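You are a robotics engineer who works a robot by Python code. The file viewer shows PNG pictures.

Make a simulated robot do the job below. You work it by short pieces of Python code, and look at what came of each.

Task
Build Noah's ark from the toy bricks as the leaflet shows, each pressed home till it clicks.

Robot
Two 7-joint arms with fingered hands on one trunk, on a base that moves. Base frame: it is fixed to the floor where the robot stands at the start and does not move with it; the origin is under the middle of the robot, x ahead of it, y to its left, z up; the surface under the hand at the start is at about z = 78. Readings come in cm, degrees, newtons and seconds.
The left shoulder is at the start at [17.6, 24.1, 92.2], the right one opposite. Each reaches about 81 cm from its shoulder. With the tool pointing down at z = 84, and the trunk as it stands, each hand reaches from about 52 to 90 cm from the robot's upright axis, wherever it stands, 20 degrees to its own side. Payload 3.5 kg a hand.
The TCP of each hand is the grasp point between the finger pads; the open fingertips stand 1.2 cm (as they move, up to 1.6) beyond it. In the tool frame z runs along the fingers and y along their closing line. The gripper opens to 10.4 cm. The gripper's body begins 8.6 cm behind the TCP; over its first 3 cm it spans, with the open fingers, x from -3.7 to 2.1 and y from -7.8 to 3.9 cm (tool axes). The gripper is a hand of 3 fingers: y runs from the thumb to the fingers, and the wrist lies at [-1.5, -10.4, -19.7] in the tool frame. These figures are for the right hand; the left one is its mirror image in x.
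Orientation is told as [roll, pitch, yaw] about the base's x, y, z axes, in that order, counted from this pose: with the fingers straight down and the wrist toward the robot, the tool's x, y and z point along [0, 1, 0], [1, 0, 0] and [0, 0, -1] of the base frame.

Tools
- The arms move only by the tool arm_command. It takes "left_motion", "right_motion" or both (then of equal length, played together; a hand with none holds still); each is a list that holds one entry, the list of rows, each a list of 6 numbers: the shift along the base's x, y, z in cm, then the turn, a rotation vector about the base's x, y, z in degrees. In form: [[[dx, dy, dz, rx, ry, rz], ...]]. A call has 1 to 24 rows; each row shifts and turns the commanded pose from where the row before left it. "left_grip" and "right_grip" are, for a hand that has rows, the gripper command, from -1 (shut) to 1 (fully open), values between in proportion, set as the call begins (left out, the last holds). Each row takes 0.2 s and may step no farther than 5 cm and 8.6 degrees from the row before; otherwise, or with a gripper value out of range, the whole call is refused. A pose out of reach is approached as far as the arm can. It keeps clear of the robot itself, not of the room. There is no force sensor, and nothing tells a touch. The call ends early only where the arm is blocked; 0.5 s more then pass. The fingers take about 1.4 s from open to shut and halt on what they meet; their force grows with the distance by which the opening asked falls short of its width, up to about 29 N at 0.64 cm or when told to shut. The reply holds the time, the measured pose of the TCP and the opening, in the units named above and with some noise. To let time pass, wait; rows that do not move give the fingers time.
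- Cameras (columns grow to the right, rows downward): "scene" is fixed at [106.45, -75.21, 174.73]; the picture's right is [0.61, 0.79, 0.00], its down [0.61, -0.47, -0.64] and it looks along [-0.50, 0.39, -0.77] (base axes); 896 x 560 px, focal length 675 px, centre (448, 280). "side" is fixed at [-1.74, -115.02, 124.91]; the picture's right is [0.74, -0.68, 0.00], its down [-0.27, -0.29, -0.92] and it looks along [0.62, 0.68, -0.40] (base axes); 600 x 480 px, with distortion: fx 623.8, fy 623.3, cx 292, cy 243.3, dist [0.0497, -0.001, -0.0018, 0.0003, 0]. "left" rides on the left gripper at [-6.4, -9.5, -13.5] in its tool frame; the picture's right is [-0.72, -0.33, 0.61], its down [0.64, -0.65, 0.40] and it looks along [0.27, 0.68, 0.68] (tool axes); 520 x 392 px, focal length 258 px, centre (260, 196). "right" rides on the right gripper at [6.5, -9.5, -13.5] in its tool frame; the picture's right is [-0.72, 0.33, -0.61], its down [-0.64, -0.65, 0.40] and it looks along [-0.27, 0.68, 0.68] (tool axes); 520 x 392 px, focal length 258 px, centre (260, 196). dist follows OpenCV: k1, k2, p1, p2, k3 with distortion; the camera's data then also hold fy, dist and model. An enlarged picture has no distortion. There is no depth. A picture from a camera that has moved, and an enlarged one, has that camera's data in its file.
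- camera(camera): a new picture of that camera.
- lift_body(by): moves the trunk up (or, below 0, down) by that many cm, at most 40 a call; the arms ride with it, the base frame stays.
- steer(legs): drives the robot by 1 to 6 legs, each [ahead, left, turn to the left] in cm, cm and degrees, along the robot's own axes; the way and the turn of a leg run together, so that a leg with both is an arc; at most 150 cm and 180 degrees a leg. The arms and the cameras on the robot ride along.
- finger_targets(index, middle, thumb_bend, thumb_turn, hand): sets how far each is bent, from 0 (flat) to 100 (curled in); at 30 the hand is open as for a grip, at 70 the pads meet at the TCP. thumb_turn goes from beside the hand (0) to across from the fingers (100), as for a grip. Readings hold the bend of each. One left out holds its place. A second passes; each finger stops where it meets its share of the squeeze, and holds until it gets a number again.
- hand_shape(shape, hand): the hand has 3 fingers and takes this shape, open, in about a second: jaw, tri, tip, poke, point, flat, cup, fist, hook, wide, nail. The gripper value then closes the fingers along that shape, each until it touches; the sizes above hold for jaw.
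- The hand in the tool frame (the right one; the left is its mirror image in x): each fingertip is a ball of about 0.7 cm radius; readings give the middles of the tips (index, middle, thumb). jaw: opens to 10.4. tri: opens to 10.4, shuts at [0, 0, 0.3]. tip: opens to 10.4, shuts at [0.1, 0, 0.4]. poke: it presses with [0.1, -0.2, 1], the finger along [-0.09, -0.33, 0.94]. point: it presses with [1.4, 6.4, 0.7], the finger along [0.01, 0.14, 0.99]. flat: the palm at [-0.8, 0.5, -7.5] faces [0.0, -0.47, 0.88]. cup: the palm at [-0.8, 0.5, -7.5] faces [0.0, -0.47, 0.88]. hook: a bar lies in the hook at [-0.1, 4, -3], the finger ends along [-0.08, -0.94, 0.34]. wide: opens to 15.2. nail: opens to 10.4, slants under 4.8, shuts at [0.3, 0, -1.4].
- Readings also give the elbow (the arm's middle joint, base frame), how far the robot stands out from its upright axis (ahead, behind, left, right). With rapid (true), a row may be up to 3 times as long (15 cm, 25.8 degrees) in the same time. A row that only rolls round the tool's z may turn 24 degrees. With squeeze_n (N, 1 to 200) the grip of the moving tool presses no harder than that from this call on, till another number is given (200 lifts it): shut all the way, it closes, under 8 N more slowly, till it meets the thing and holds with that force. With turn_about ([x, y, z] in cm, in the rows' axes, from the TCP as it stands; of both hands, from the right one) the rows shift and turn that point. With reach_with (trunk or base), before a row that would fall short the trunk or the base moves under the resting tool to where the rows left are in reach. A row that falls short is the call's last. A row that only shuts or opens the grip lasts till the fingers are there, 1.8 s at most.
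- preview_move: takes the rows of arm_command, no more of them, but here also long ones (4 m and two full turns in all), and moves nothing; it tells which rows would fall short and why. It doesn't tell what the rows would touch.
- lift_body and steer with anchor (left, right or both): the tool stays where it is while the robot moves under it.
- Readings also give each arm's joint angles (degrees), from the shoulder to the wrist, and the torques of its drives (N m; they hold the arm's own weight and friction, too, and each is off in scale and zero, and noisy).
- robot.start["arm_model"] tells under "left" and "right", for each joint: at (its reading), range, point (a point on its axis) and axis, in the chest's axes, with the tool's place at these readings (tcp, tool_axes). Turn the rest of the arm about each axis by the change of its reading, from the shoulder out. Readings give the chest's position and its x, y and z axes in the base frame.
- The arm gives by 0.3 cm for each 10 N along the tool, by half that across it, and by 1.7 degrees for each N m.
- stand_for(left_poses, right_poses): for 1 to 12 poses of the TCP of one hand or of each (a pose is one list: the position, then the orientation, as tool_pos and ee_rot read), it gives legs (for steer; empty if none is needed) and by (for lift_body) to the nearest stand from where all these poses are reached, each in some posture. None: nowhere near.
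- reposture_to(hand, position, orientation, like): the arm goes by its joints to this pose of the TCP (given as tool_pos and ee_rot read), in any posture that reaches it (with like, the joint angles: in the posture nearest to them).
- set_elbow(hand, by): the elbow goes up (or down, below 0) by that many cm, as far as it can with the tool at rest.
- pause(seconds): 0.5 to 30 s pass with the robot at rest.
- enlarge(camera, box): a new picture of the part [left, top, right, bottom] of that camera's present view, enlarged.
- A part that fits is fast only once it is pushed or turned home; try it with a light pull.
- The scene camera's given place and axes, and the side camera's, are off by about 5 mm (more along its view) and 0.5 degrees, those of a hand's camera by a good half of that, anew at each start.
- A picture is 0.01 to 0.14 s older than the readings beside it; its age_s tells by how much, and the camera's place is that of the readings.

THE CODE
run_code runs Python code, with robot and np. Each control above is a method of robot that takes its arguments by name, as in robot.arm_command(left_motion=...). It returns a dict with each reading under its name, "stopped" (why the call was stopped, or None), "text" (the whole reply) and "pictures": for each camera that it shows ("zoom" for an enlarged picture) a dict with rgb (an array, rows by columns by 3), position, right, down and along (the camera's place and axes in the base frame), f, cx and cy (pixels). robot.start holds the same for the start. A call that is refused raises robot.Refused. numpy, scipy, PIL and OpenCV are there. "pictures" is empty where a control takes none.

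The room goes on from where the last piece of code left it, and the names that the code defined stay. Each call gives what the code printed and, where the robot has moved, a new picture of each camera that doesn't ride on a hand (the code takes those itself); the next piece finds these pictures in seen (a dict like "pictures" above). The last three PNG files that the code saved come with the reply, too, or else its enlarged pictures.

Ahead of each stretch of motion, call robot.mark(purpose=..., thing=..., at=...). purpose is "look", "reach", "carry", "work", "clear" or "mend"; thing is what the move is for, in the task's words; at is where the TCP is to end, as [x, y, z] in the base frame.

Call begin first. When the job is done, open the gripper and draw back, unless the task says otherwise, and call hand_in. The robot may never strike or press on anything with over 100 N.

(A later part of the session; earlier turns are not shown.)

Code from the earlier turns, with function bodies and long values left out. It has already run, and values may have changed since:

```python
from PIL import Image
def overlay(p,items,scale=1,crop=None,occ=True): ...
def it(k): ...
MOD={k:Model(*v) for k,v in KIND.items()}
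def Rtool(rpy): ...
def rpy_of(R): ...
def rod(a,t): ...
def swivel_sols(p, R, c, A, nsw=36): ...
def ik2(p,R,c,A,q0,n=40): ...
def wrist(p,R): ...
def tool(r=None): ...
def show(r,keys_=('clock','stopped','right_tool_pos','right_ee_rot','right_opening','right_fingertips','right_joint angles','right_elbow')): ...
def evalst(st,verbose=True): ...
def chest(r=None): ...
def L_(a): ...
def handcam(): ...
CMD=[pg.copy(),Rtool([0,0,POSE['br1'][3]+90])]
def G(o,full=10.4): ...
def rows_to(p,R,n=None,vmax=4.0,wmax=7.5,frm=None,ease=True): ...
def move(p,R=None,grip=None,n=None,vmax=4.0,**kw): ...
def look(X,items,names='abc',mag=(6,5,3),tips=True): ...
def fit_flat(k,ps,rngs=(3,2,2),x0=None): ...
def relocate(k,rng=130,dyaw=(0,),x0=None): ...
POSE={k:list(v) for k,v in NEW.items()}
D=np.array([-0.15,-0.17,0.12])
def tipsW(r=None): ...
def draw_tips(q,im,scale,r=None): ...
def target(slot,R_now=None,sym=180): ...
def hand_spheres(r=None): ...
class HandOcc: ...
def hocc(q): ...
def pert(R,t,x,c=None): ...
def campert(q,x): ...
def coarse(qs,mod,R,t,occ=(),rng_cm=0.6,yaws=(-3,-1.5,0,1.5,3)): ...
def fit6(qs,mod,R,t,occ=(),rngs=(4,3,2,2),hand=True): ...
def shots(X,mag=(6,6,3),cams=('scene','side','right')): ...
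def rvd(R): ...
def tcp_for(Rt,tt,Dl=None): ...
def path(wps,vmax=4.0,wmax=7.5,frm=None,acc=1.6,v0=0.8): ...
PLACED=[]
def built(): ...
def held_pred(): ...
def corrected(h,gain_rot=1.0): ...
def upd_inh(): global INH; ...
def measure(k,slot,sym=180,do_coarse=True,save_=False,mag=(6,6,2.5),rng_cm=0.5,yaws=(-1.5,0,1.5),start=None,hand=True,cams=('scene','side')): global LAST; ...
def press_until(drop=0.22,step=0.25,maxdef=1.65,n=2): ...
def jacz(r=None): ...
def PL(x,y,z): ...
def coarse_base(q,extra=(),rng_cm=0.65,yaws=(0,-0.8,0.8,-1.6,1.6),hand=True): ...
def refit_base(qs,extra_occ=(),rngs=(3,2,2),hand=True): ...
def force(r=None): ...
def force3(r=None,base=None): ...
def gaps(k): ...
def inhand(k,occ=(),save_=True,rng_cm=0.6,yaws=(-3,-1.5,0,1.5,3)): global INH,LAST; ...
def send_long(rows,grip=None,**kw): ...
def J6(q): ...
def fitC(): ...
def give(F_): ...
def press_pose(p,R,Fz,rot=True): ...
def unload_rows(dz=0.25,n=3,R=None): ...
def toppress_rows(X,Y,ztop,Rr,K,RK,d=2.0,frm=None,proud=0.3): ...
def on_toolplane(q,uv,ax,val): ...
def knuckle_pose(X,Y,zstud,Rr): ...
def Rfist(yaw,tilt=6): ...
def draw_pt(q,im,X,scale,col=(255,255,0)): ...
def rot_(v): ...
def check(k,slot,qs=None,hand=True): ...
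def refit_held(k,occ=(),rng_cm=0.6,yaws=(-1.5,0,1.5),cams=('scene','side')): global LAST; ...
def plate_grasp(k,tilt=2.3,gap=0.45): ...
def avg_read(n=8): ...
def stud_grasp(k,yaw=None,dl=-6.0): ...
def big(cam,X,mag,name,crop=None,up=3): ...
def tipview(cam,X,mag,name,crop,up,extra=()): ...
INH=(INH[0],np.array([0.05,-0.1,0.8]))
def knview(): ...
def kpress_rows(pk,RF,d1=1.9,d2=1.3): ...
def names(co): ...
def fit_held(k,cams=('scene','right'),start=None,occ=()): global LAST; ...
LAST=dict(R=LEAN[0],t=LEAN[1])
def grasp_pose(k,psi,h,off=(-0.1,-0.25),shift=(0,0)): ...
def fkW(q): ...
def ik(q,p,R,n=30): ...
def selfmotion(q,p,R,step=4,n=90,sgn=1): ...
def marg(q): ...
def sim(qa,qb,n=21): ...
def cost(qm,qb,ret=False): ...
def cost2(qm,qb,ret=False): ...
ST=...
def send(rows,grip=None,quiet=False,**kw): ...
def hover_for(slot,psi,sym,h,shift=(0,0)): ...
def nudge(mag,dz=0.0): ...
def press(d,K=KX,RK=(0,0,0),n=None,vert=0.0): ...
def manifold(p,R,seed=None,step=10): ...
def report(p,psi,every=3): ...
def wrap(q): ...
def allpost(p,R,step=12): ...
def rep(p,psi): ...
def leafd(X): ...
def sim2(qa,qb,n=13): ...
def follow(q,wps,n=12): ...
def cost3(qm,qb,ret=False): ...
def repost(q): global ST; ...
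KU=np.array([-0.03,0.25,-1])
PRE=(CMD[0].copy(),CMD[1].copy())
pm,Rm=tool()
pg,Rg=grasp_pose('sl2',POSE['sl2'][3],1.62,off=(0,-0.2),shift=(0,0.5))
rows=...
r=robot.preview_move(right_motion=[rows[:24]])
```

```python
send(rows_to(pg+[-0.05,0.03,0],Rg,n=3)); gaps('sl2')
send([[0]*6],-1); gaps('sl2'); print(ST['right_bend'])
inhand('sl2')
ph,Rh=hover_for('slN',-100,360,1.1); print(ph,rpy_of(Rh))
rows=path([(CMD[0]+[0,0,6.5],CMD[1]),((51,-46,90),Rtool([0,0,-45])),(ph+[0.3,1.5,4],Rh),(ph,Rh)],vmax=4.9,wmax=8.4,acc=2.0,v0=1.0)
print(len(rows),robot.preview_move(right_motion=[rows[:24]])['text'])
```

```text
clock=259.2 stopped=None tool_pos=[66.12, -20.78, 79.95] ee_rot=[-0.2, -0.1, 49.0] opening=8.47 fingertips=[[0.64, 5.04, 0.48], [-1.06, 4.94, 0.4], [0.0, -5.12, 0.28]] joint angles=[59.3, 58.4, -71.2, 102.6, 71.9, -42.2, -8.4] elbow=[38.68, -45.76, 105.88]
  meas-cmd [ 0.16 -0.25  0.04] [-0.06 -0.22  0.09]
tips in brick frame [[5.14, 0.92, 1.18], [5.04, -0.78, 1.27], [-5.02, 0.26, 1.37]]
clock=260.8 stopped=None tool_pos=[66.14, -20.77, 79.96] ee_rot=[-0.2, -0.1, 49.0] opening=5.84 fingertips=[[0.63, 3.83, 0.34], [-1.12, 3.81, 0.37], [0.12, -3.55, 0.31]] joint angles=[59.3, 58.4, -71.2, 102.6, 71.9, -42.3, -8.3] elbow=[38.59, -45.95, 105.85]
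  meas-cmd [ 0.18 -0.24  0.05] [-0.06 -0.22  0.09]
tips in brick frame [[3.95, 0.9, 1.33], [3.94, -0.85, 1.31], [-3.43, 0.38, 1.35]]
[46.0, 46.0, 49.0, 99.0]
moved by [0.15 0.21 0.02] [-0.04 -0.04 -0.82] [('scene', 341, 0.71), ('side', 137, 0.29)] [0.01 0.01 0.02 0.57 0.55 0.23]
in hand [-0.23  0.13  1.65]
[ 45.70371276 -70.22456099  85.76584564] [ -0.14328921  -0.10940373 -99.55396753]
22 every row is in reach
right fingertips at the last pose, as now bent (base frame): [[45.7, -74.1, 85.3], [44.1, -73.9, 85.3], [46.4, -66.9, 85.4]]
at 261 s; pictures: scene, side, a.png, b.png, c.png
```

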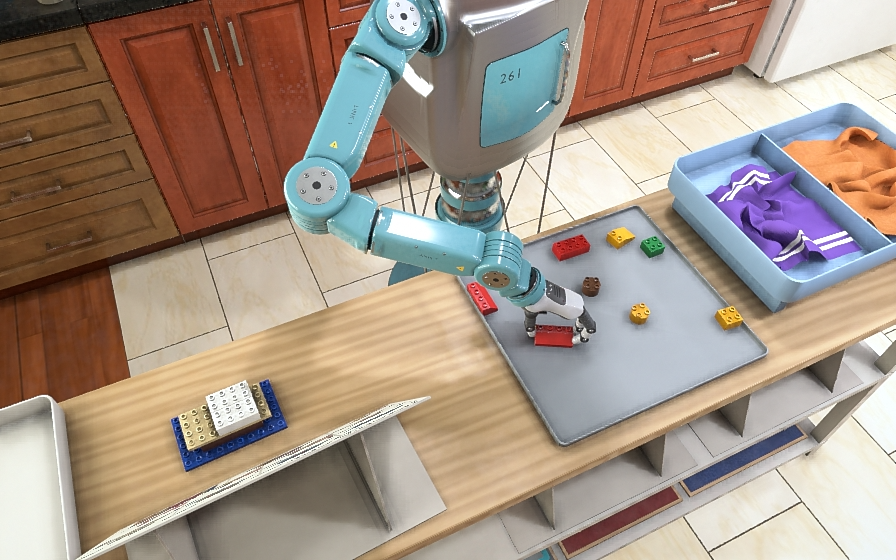

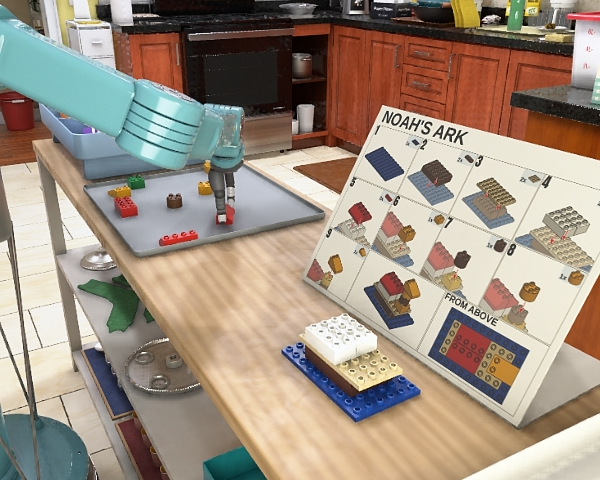

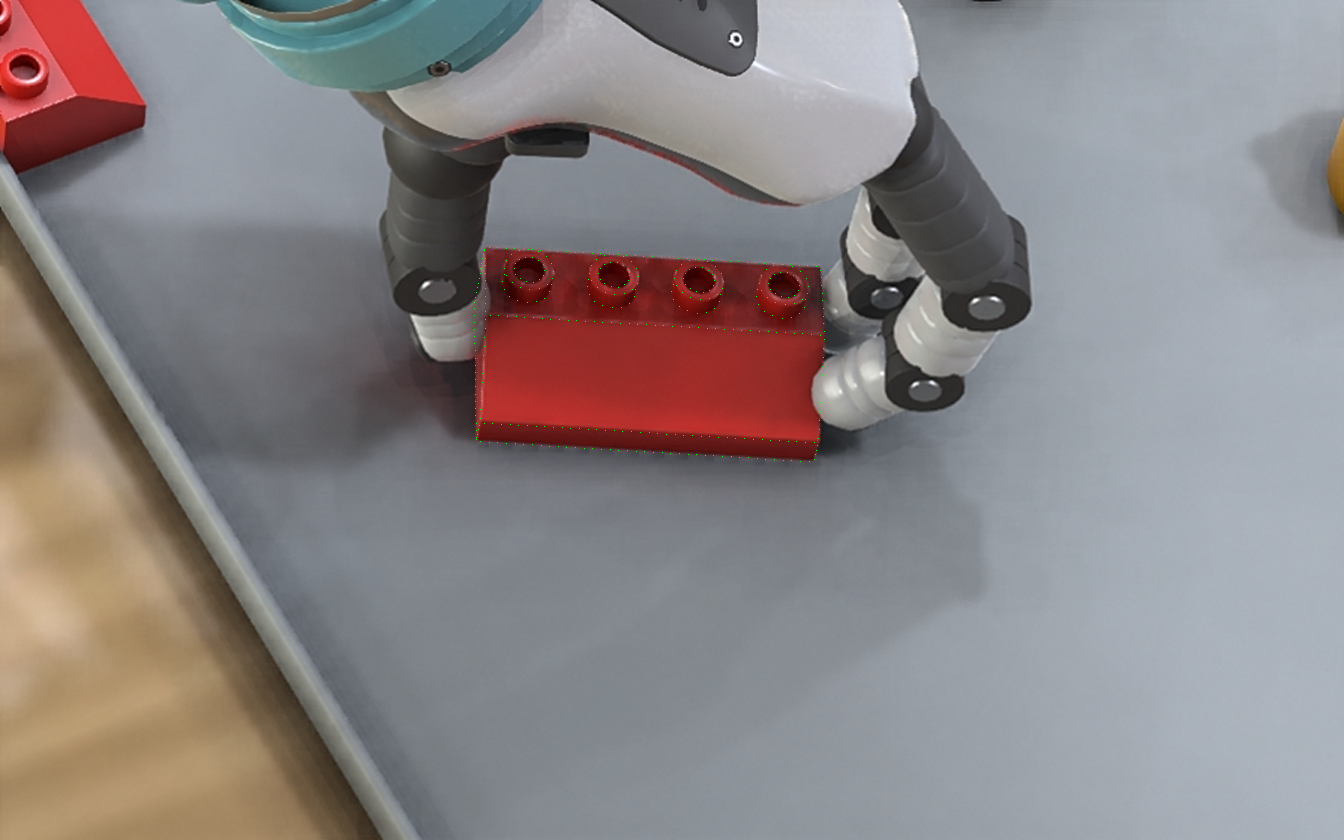

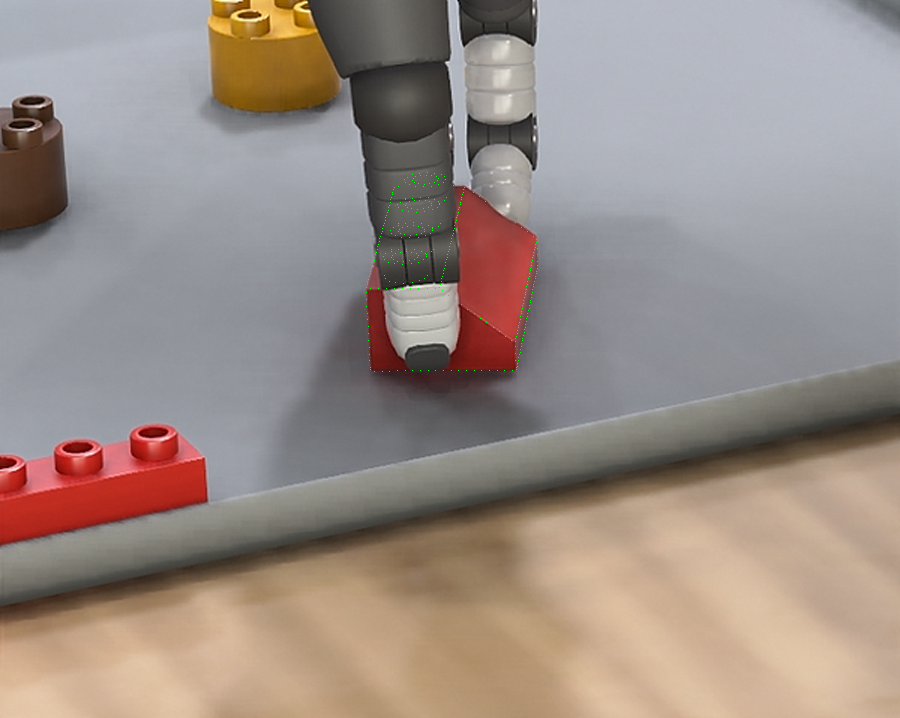

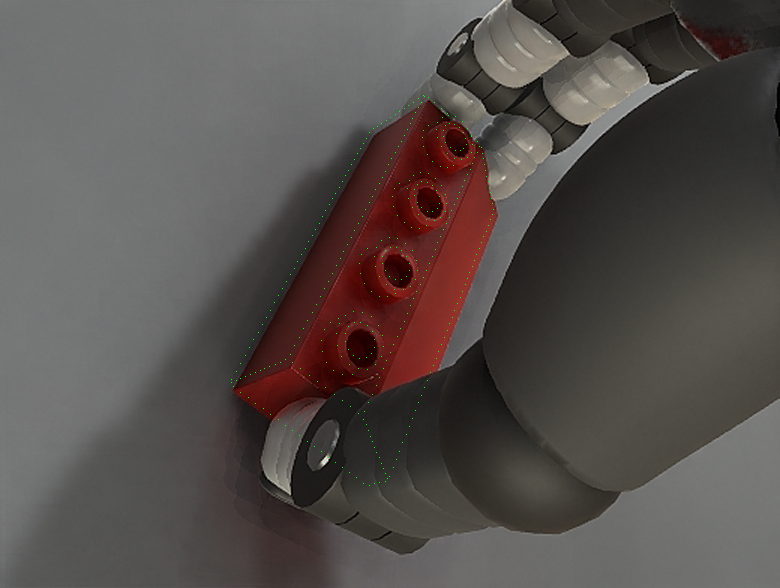

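```python
r=robot.camera(camera='right'); print([k for k in r.keys()][:12]); 
if 'right_opening' in r: show(r)
inhand('sl2')
```

```text
['stopped', 'text', 'taken', 'pictures']
moved by [0.15 0.21 0.02] [-0.1  -0.12 -0.82] [('scene', 341, 0.71), ('side', 137, 0.29)] [0.01 0.01 0.02 0.58 0.56 0.23]
in hand [-0.24  0.13  1.65]
at 261 s; pictures: a.png, b.png, c.png
```

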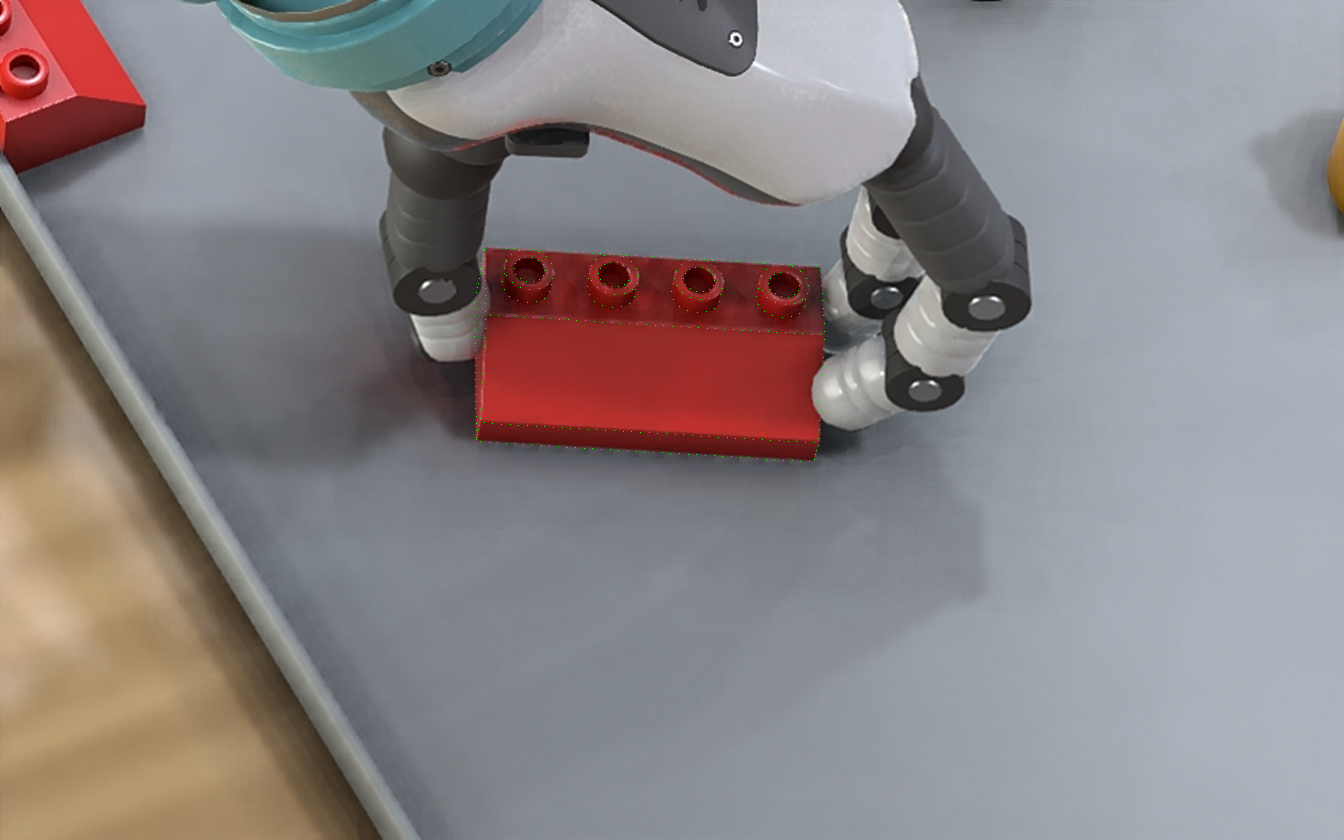

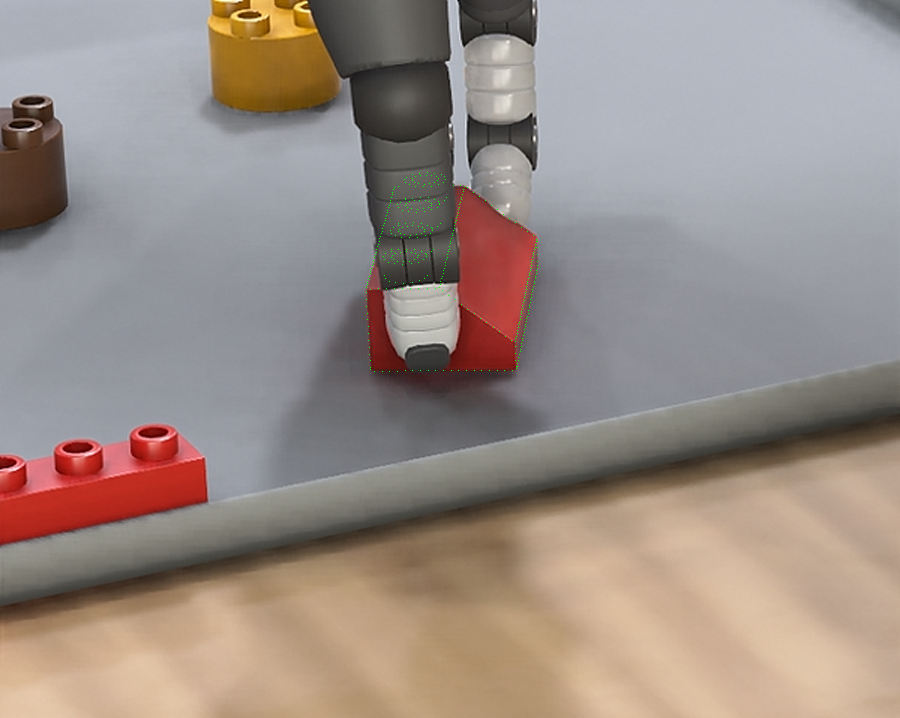

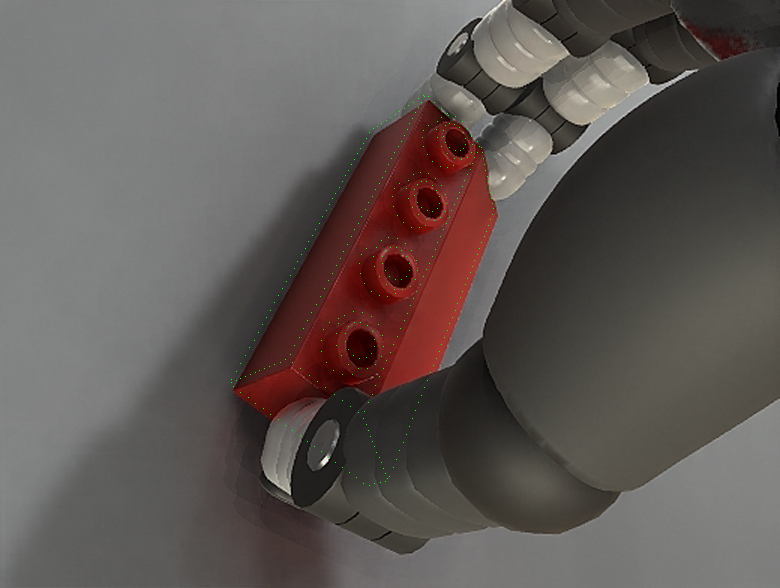

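```python
robot.mark(purpose='carry',thing='red slope',at=L_(ph))
send([[0]*6,[0]*6,[0,0,0.2,0,0,0],[0,0,0.4,0,0,0],[0,0,0.6,0,0,0]]); print(ST['right_bend'])
refit_held('sl2'); print(np.round(INH[1],2))
for q,n in zip(LAST['qs'],'ab'): Image.fromarray(overlay(q,[(MOD['sl2'],LAST['R'],LAST['t'])],1.5)).save(n+'.png')
print(np.round((tipsW()-D-LAST['t'])@LAST['R'],2))
```

```text
clock=262.2 stopped=None tool_pos=[66.2, -20.66, 81.08] ee_rot=[-0.2, -0.1, 49.0] opening=5.31 fingertips=[[0.59, 3.68, 0.41], [-1.26, 3.69, 0.39], [0.02, -3.48, 0.36]] joint angles=[60.1, 59.0, -70.6, 104.0, 72.1, -43.7, -7.4] elbow=[38.66, -46.32, 106.32]
  meas-cmd [ 0.24 -0.13 -0.03] [-0.06 -0.22  0.09]
[47.0, 47.0, 54.0, 100.0]
slip [-0.07 -0.04 -0.01] [-0.28 -0.24 -0.17] [('scene', 332, 0.68), ('side', 145, 0.26)]
[-0.21  0.05  1.66]
[[ 3.61  0.86  1.26]
 [ 3.65 -0.99  1.27]
 [-3.54  0.16  1.29]]
at 262 s; pictures: scene, side, a.png, b.png
```

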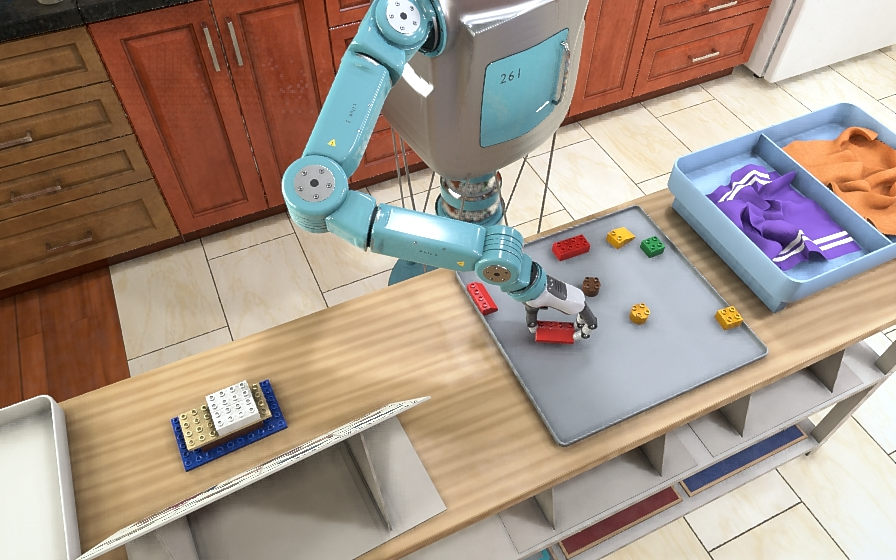

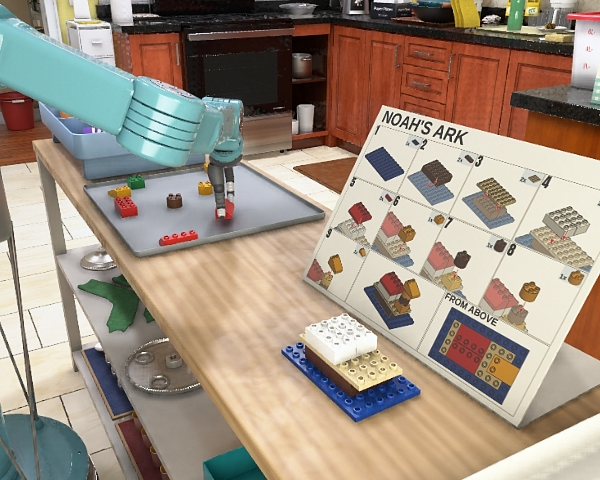

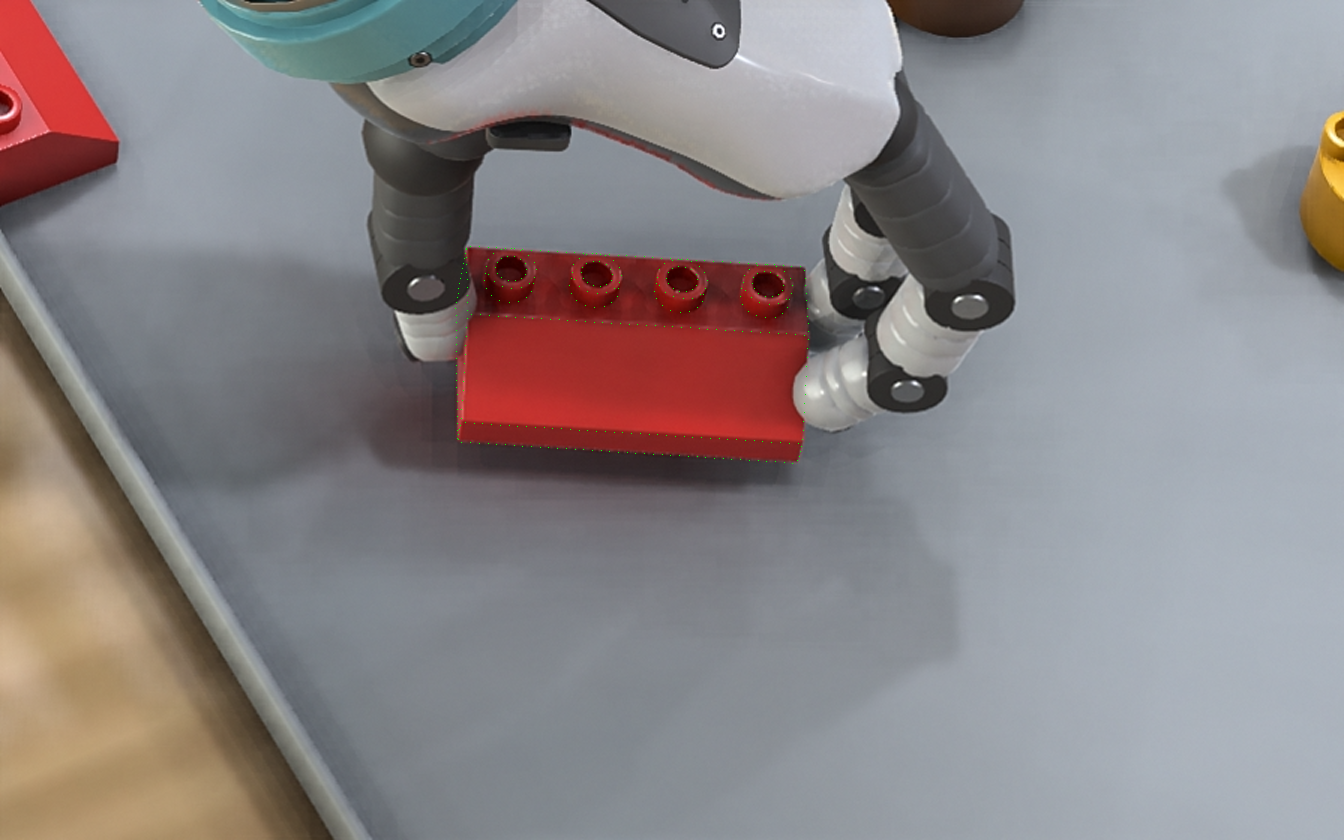

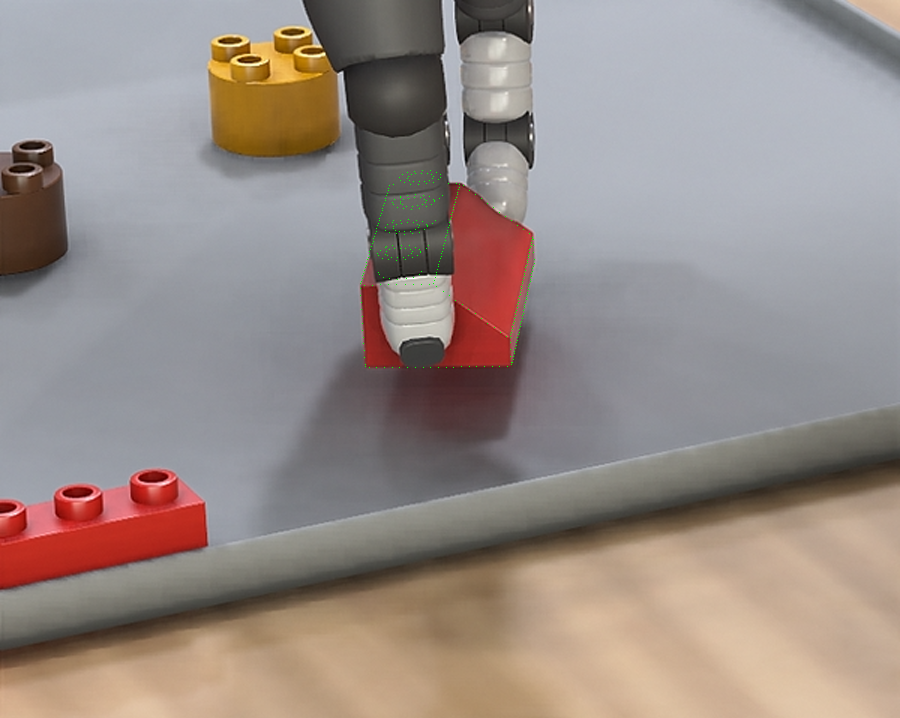

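```python
ST=robot.pause(seconds=1.0); show(ST); print(ST['right_bend'])
refit_held('sl2'); print(np.round(INH[1],2))
for q,n in zip(LAST['qs'],'ab'): Image.fromarray(overlay(q,[(MOD['sl2'],LAST['R'],LAST['t'])],1.5)).save(n+'.png')
print(np.round((tipsW()-D-LAST['t'])@LAST['R'],2))
```

```text
clock=263.2 stopped=None tool_pos=[66.21, -20.64, 81.07] ee_rot=[-0.2, -0.1, 49.0] opening=5.31 fingertips=[[0.59, 3.68, 0.41], [-1.26, 3.69, 0.39], [0.02, -3.48, 0.36]] joint angles=[60.1, 59.0, -70.6, 104.0, 72.1, -43.7, -7.5] elbow=[38.66, -46.32, 106.32]
[47.0, 47.0, 54.0, 100.0]
slip [0.   0.01 0.01] [0.23 0.12 0.05] [('scene', 326, 0.52), ('side', 145, 0.26)]
[-0.2   0.06  1.64]
[[ 3.61  0.86  1.24]
 [ 3.65 -0.99  1.26]
 [-3.54  0.16  1.28]]
at 263 s; pictures: scene, side, a.png, b.png
```

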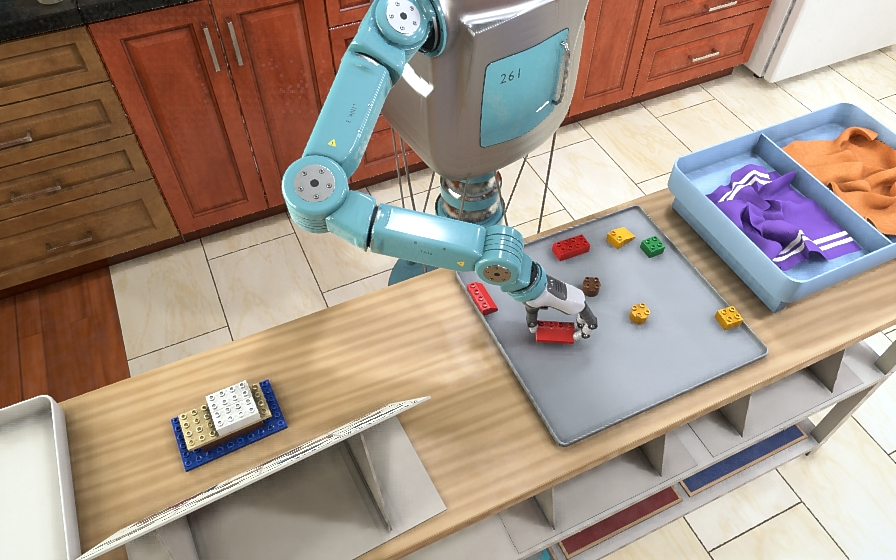

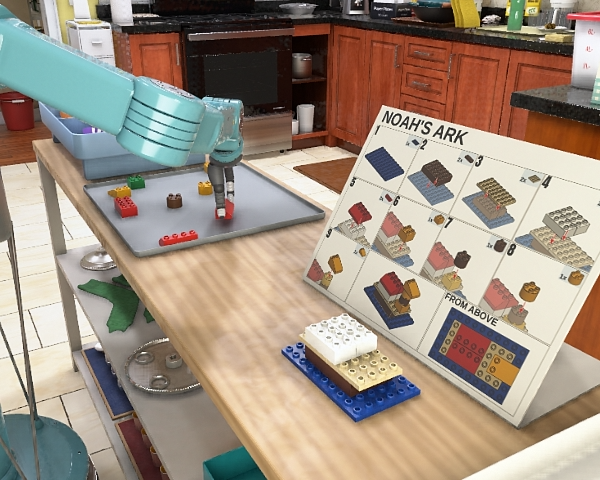

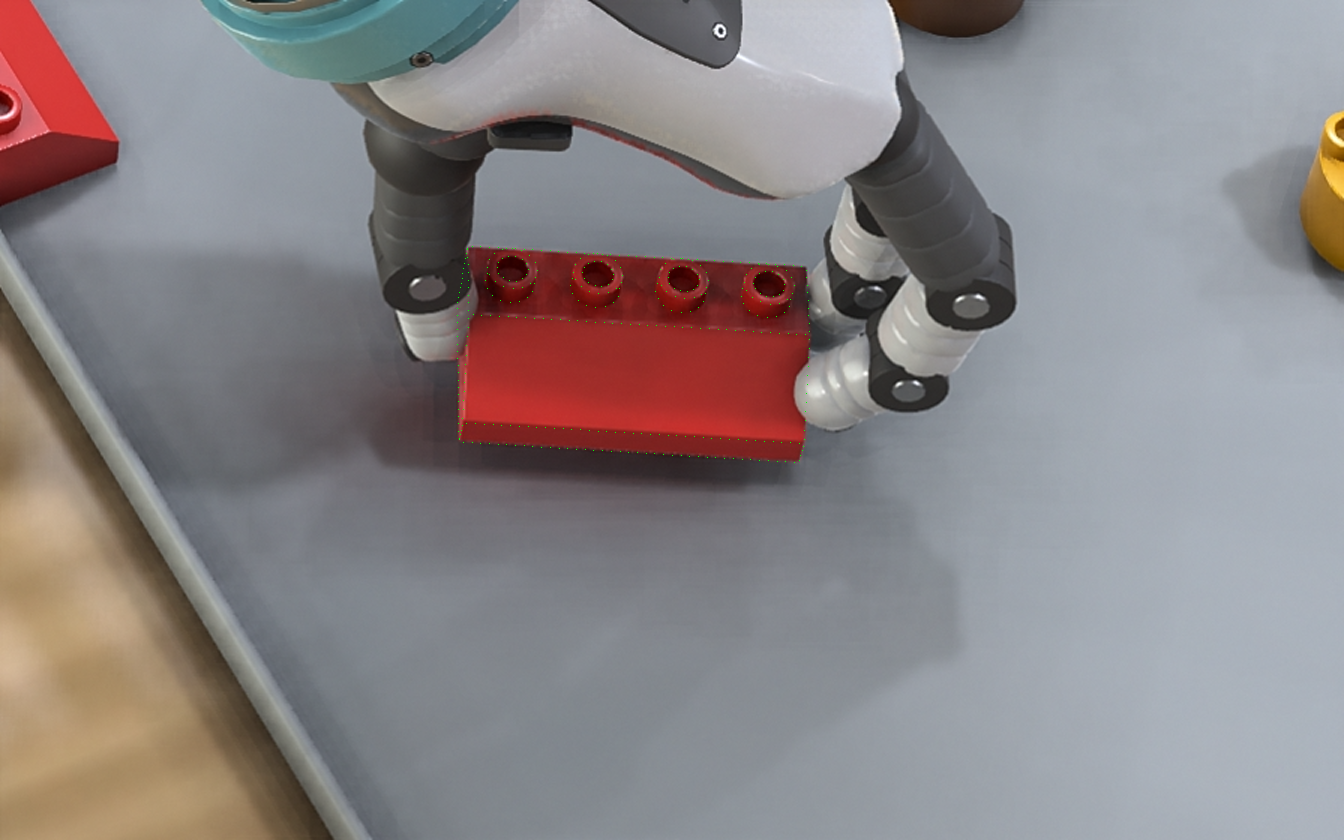

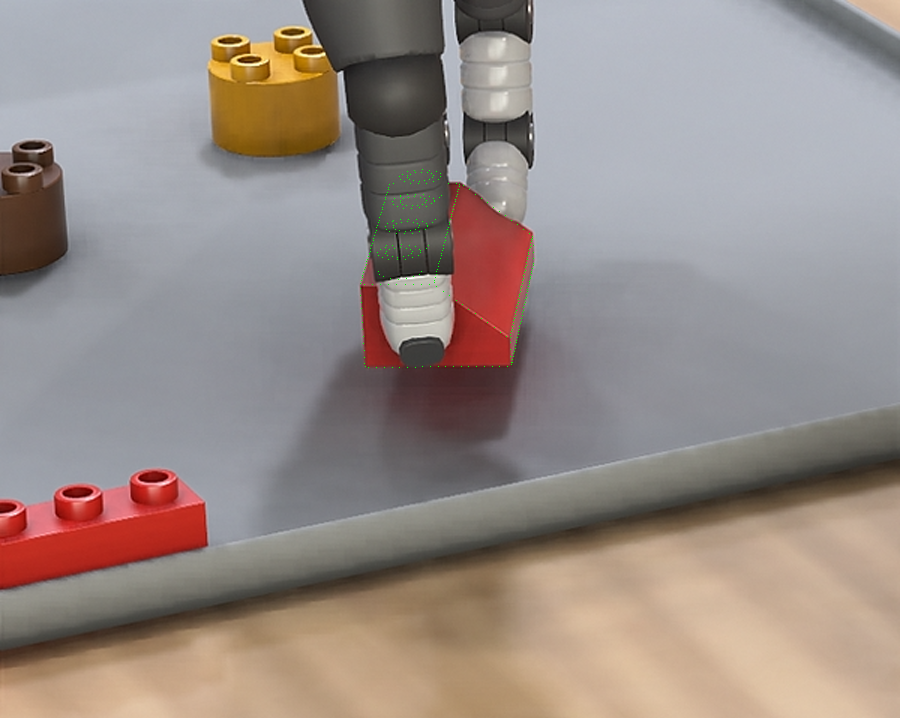

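```python
ph,Rh=hover_for('slN',-100,360,1.15,shift=(0.15,-0.1))
rows=path([(CMD[0]+[0,0,5.5],CMD[1]),((51,-46,90),Rtool([0,0,-45])),(ph+[0.3,1.5,4],Rh),(ph,Rh)],vmax=4.9,wmax=8.4,acc=2.0,v0=1.0)
r=robot.preview_move(right_motion=[rows[:24]]); print(len(rows),r['text'])
robot.mark(purpose='carry',thing='red slope',at=L_(ph))
send(rows); t0=np.array(ST['right_joint torques'])
R,t,Rt,tt=measure('sl2','slN',sym=360,save_=True); upd_inh(); print(np.round(INH[1],2)); print(give([0,0,30]))
```

```text
22 every row is in reach
right fingertips at the last pose, as now bent (base frame): [[45.9, -74.0, 85.4], [44.1, -73.7, 85.4], [46.4, -66.8, 85.5]]
clock=267.9 stopped=None tool_pos=[45.82, -70.39, 85.78] ee_rot=[-0.1, -0.2, -99.5] opening=5.22 fingertips=[[0.59, 3.68, 0.41], [-1.22, 3.74, 0.48], [0.02, -3.48, 0.36]] joint angles=[52.2, 100.2, -74.7, 89.9, 56.9, -65.0, 108.3] elbow=[22.93, -52.03, 119.07]
  meas-cmd [ 0.04 -0.23 -0.03] [-0.11  0.2  -0.07]
base moved [ 0.    0.01  0.   -0.01] 0.32 | held-seat [-0.244  0.094  1.169] turn [1.1  0.45 0.52] [('scene', 326, 0.27), ('side', 214, 0.68)] sd [0.2  0.28 0.18]
[-0.47  0.21  1.59]
(array([ 0.12142409, -0.88829504,  1.10580991]), array([-1.23221694, -1.00088173, -0.58487023]))
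at 268 s; pictures: scene, side, a.png, b.png
```

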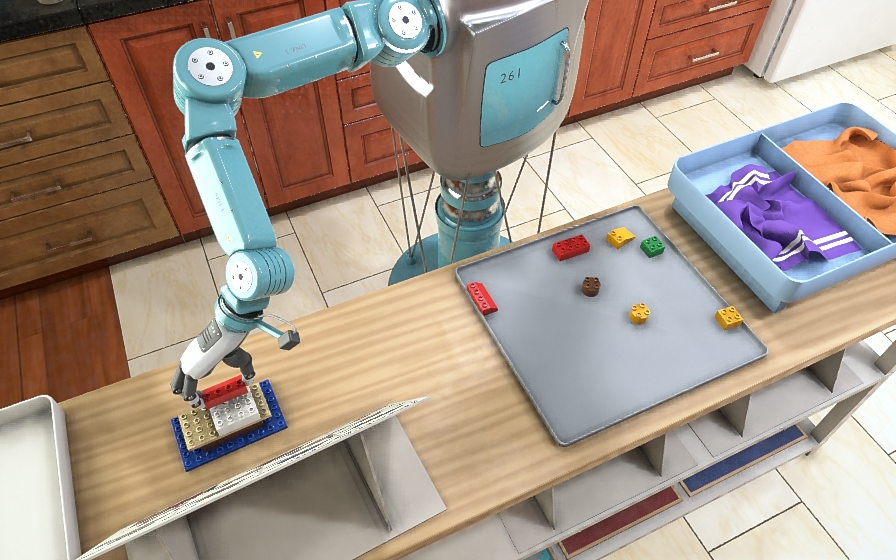

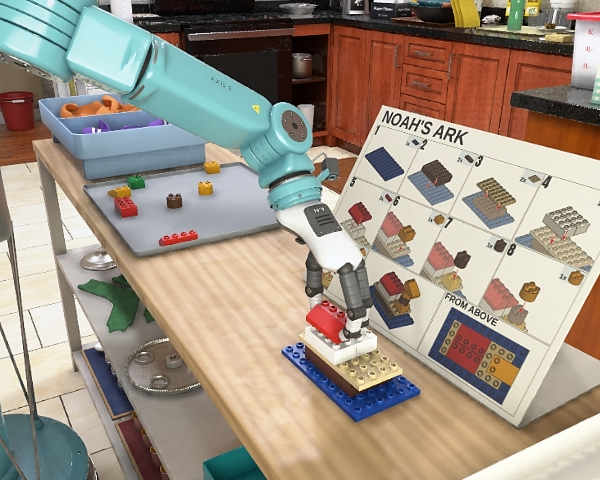

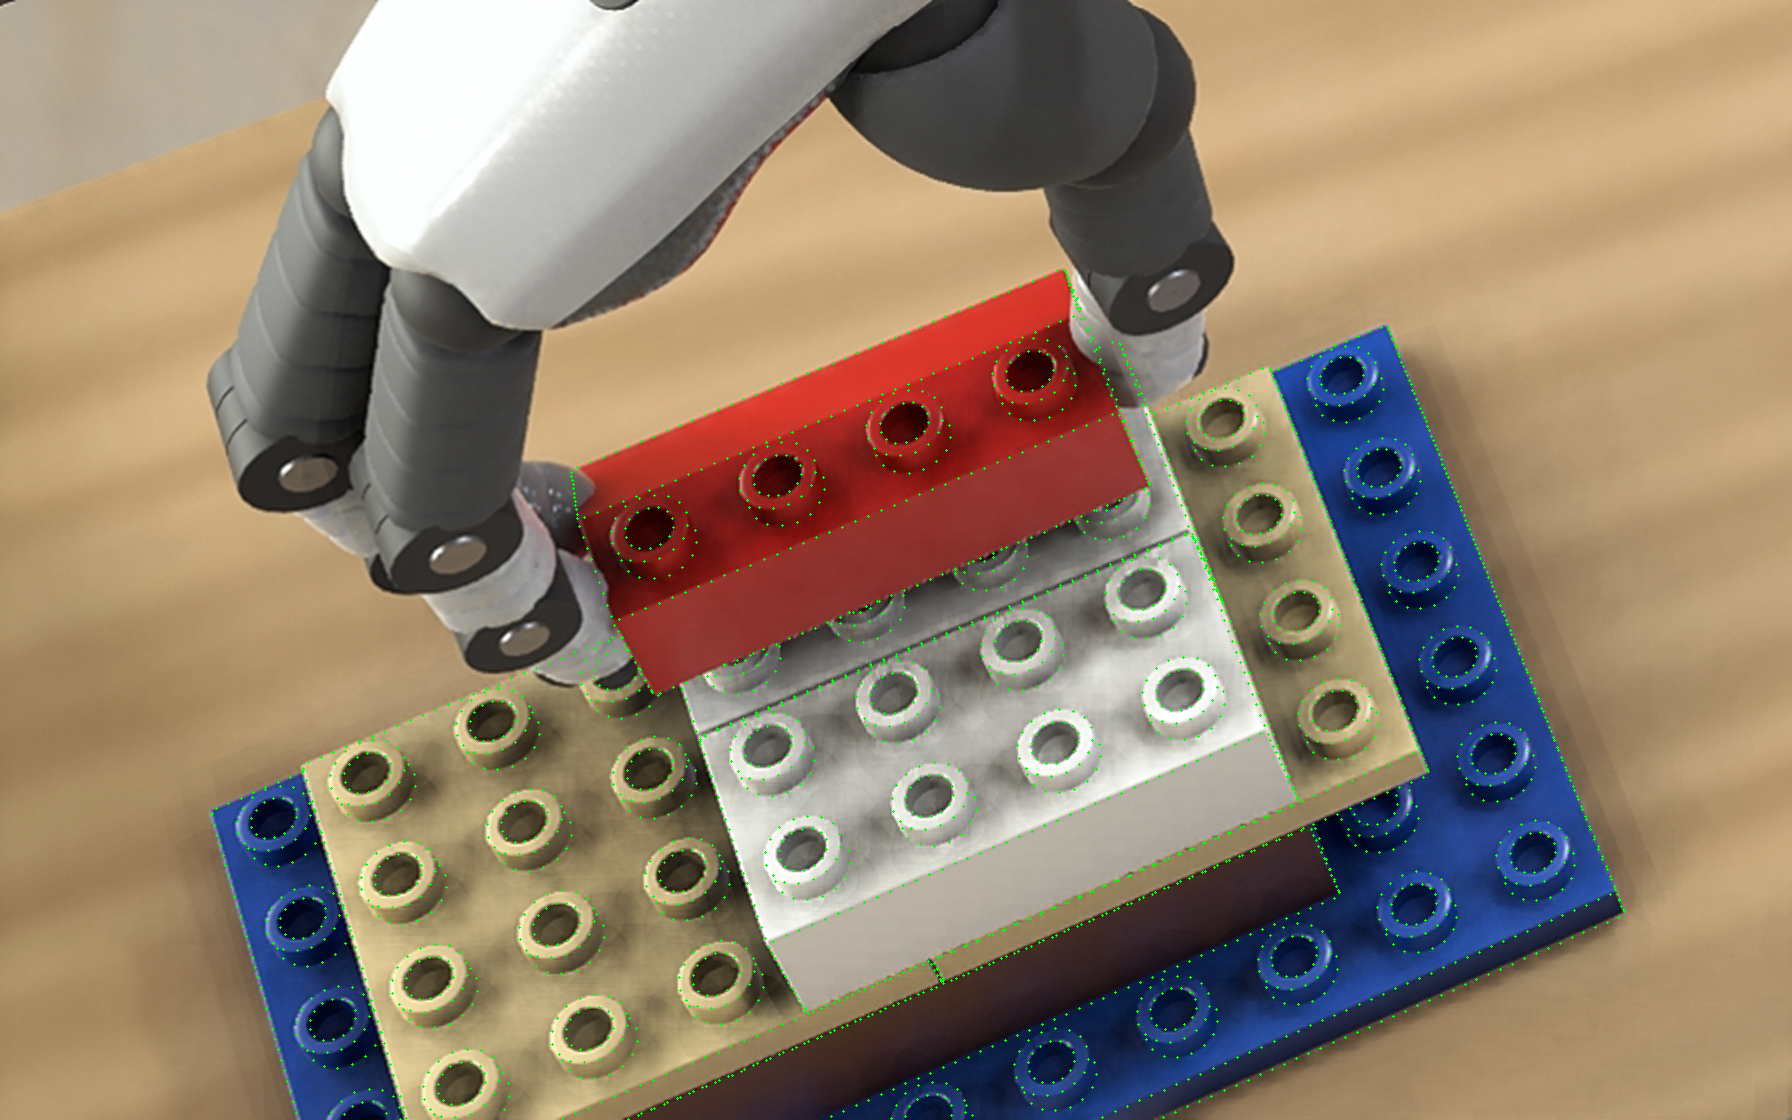

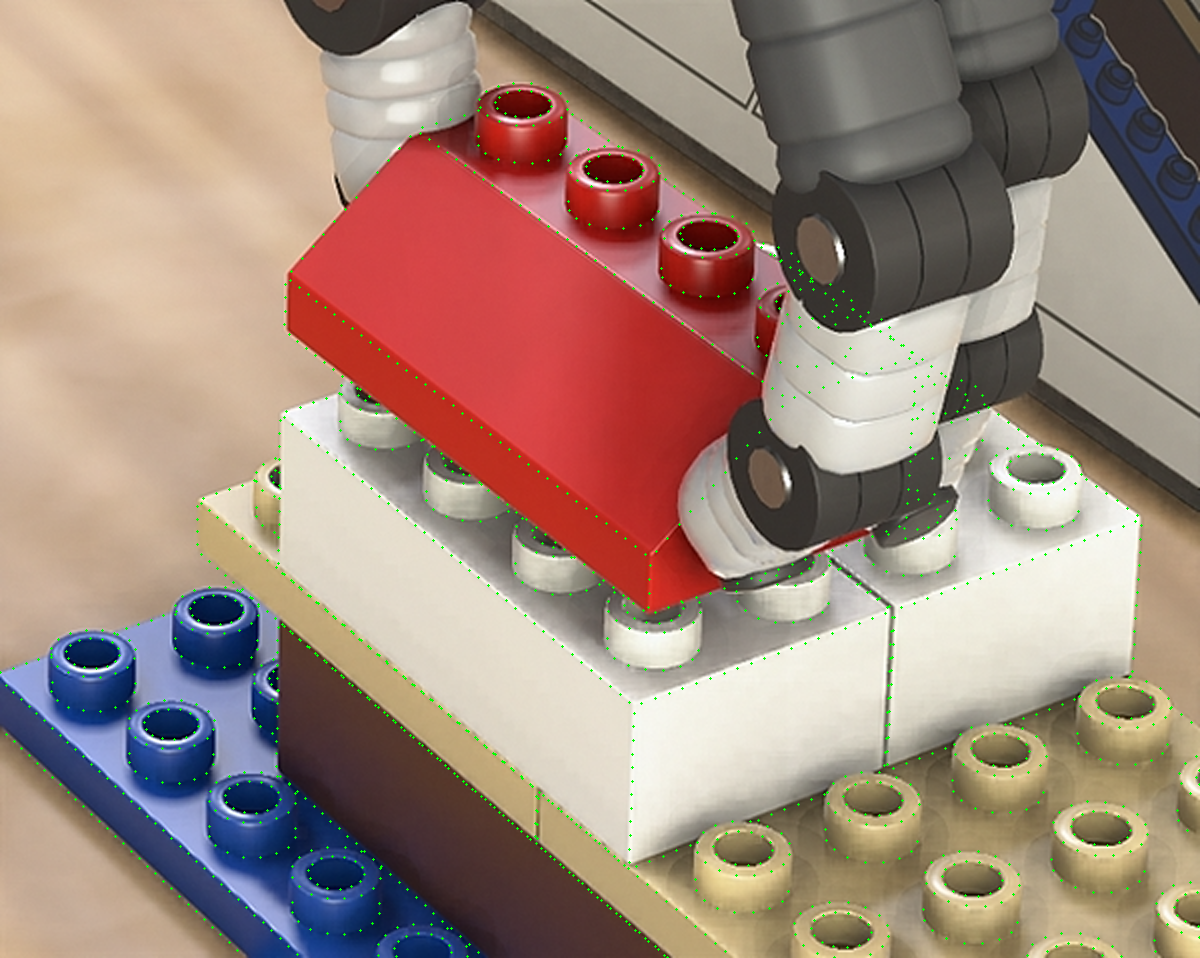

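```python
p_,R_=corrected(0.62); e=tool()[0]-CMD[0]
p_=p_+0.4*e
send(rows_to(p_,R_,n=3)); t0=np.array(ST['right_joint torques'])
R,t,Rt,tt=measure('sl2','slN',sym=360); upd_inh(); print(np.round(INH[1],2))
def touchdown(k,slot,sym,K,extra=0.25,g=0.5,**kw):
    p_,R_=corrected(0.55,g); p2,R2=corrected(0.35,g)
    rows=rows_to(p_,R_,n=2,ease=False)+rows_to(p2+extra*np.array(K),R2,n=2,frm=(p_,R_),ease=False)
    send(rows); print('F',force3()[0])
    measure(k,slot,sym=sym,save_=True,**kw); upd_inh(); print(np.round(INH[1],2))
if np.linalg.norm((t-tt)[:2])<0.2 and np.linalg.norm(rvd(R@Rt.T))<1.2: touchdown('sl2','slN',360,KU)
```

```text
clock=269.0 stopped=None tool_pos=[46.01, -70.19, 85.09] ee_rot=[1.2, 0.5, -99.9] opening=5.22 fingertips=[[0.59, 3.68, 0.41], [-1.22, 3.74, 0.48], [0.02, -3.48, 0.36]] joint angles=[51.9, 100.2, -75.5, 89.8, 57.1, -63.1, 109.9] elbow=[22.93, -52.03, 119.07]
  meas-cmd [ 0.11 -0.15 -0.17] [ 0.12 -0.04  0.05]
base moved [ 0.  0.  0. -0.] 0.43 | held-seat [-0.076 -0.06   0.58 ] turn [-0.22 -0.18  0.15] [('scene', 328, 0.37), ('side', 214, 0.54)] sd [0.2  0.28 0.18]
[-0.5   0.3   1.48]
clock=270.1 stopped=None tool_pos=[45.92, -70.14, 84.88] ee_rot=[1.4, 0.4, -100.0] opening=5.23 fingertips=[[0.59, 3.68, 0.41], [-1.22, 3.74, 0.48], [0.02, -3.48, 0.36]] joint angles=[51.7, 99.9, -75.7, 89.9, 56.7, -63.0, 110.6] elbow=[23.0, -52.18, 119.15]
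  meas-cmd [ 0.07 -0.25  0.1 ] [ 0.06 -0.34  0.03]
F [-1.2  0.5  7.1]
base moved [ 0.03  0.05  0.   -0.03] 0.49 | held-seat [-0.018  0.026  0.39 ] turn [0.6  0.02 0.1 ] [('scene', 332, 0.49), ('side', 212, 0.52)] sd [0.2  0.28 0.18]
[-0.48  0.22  1.46]
at 270 s; pictures: scene, side, a.png, b.png
```

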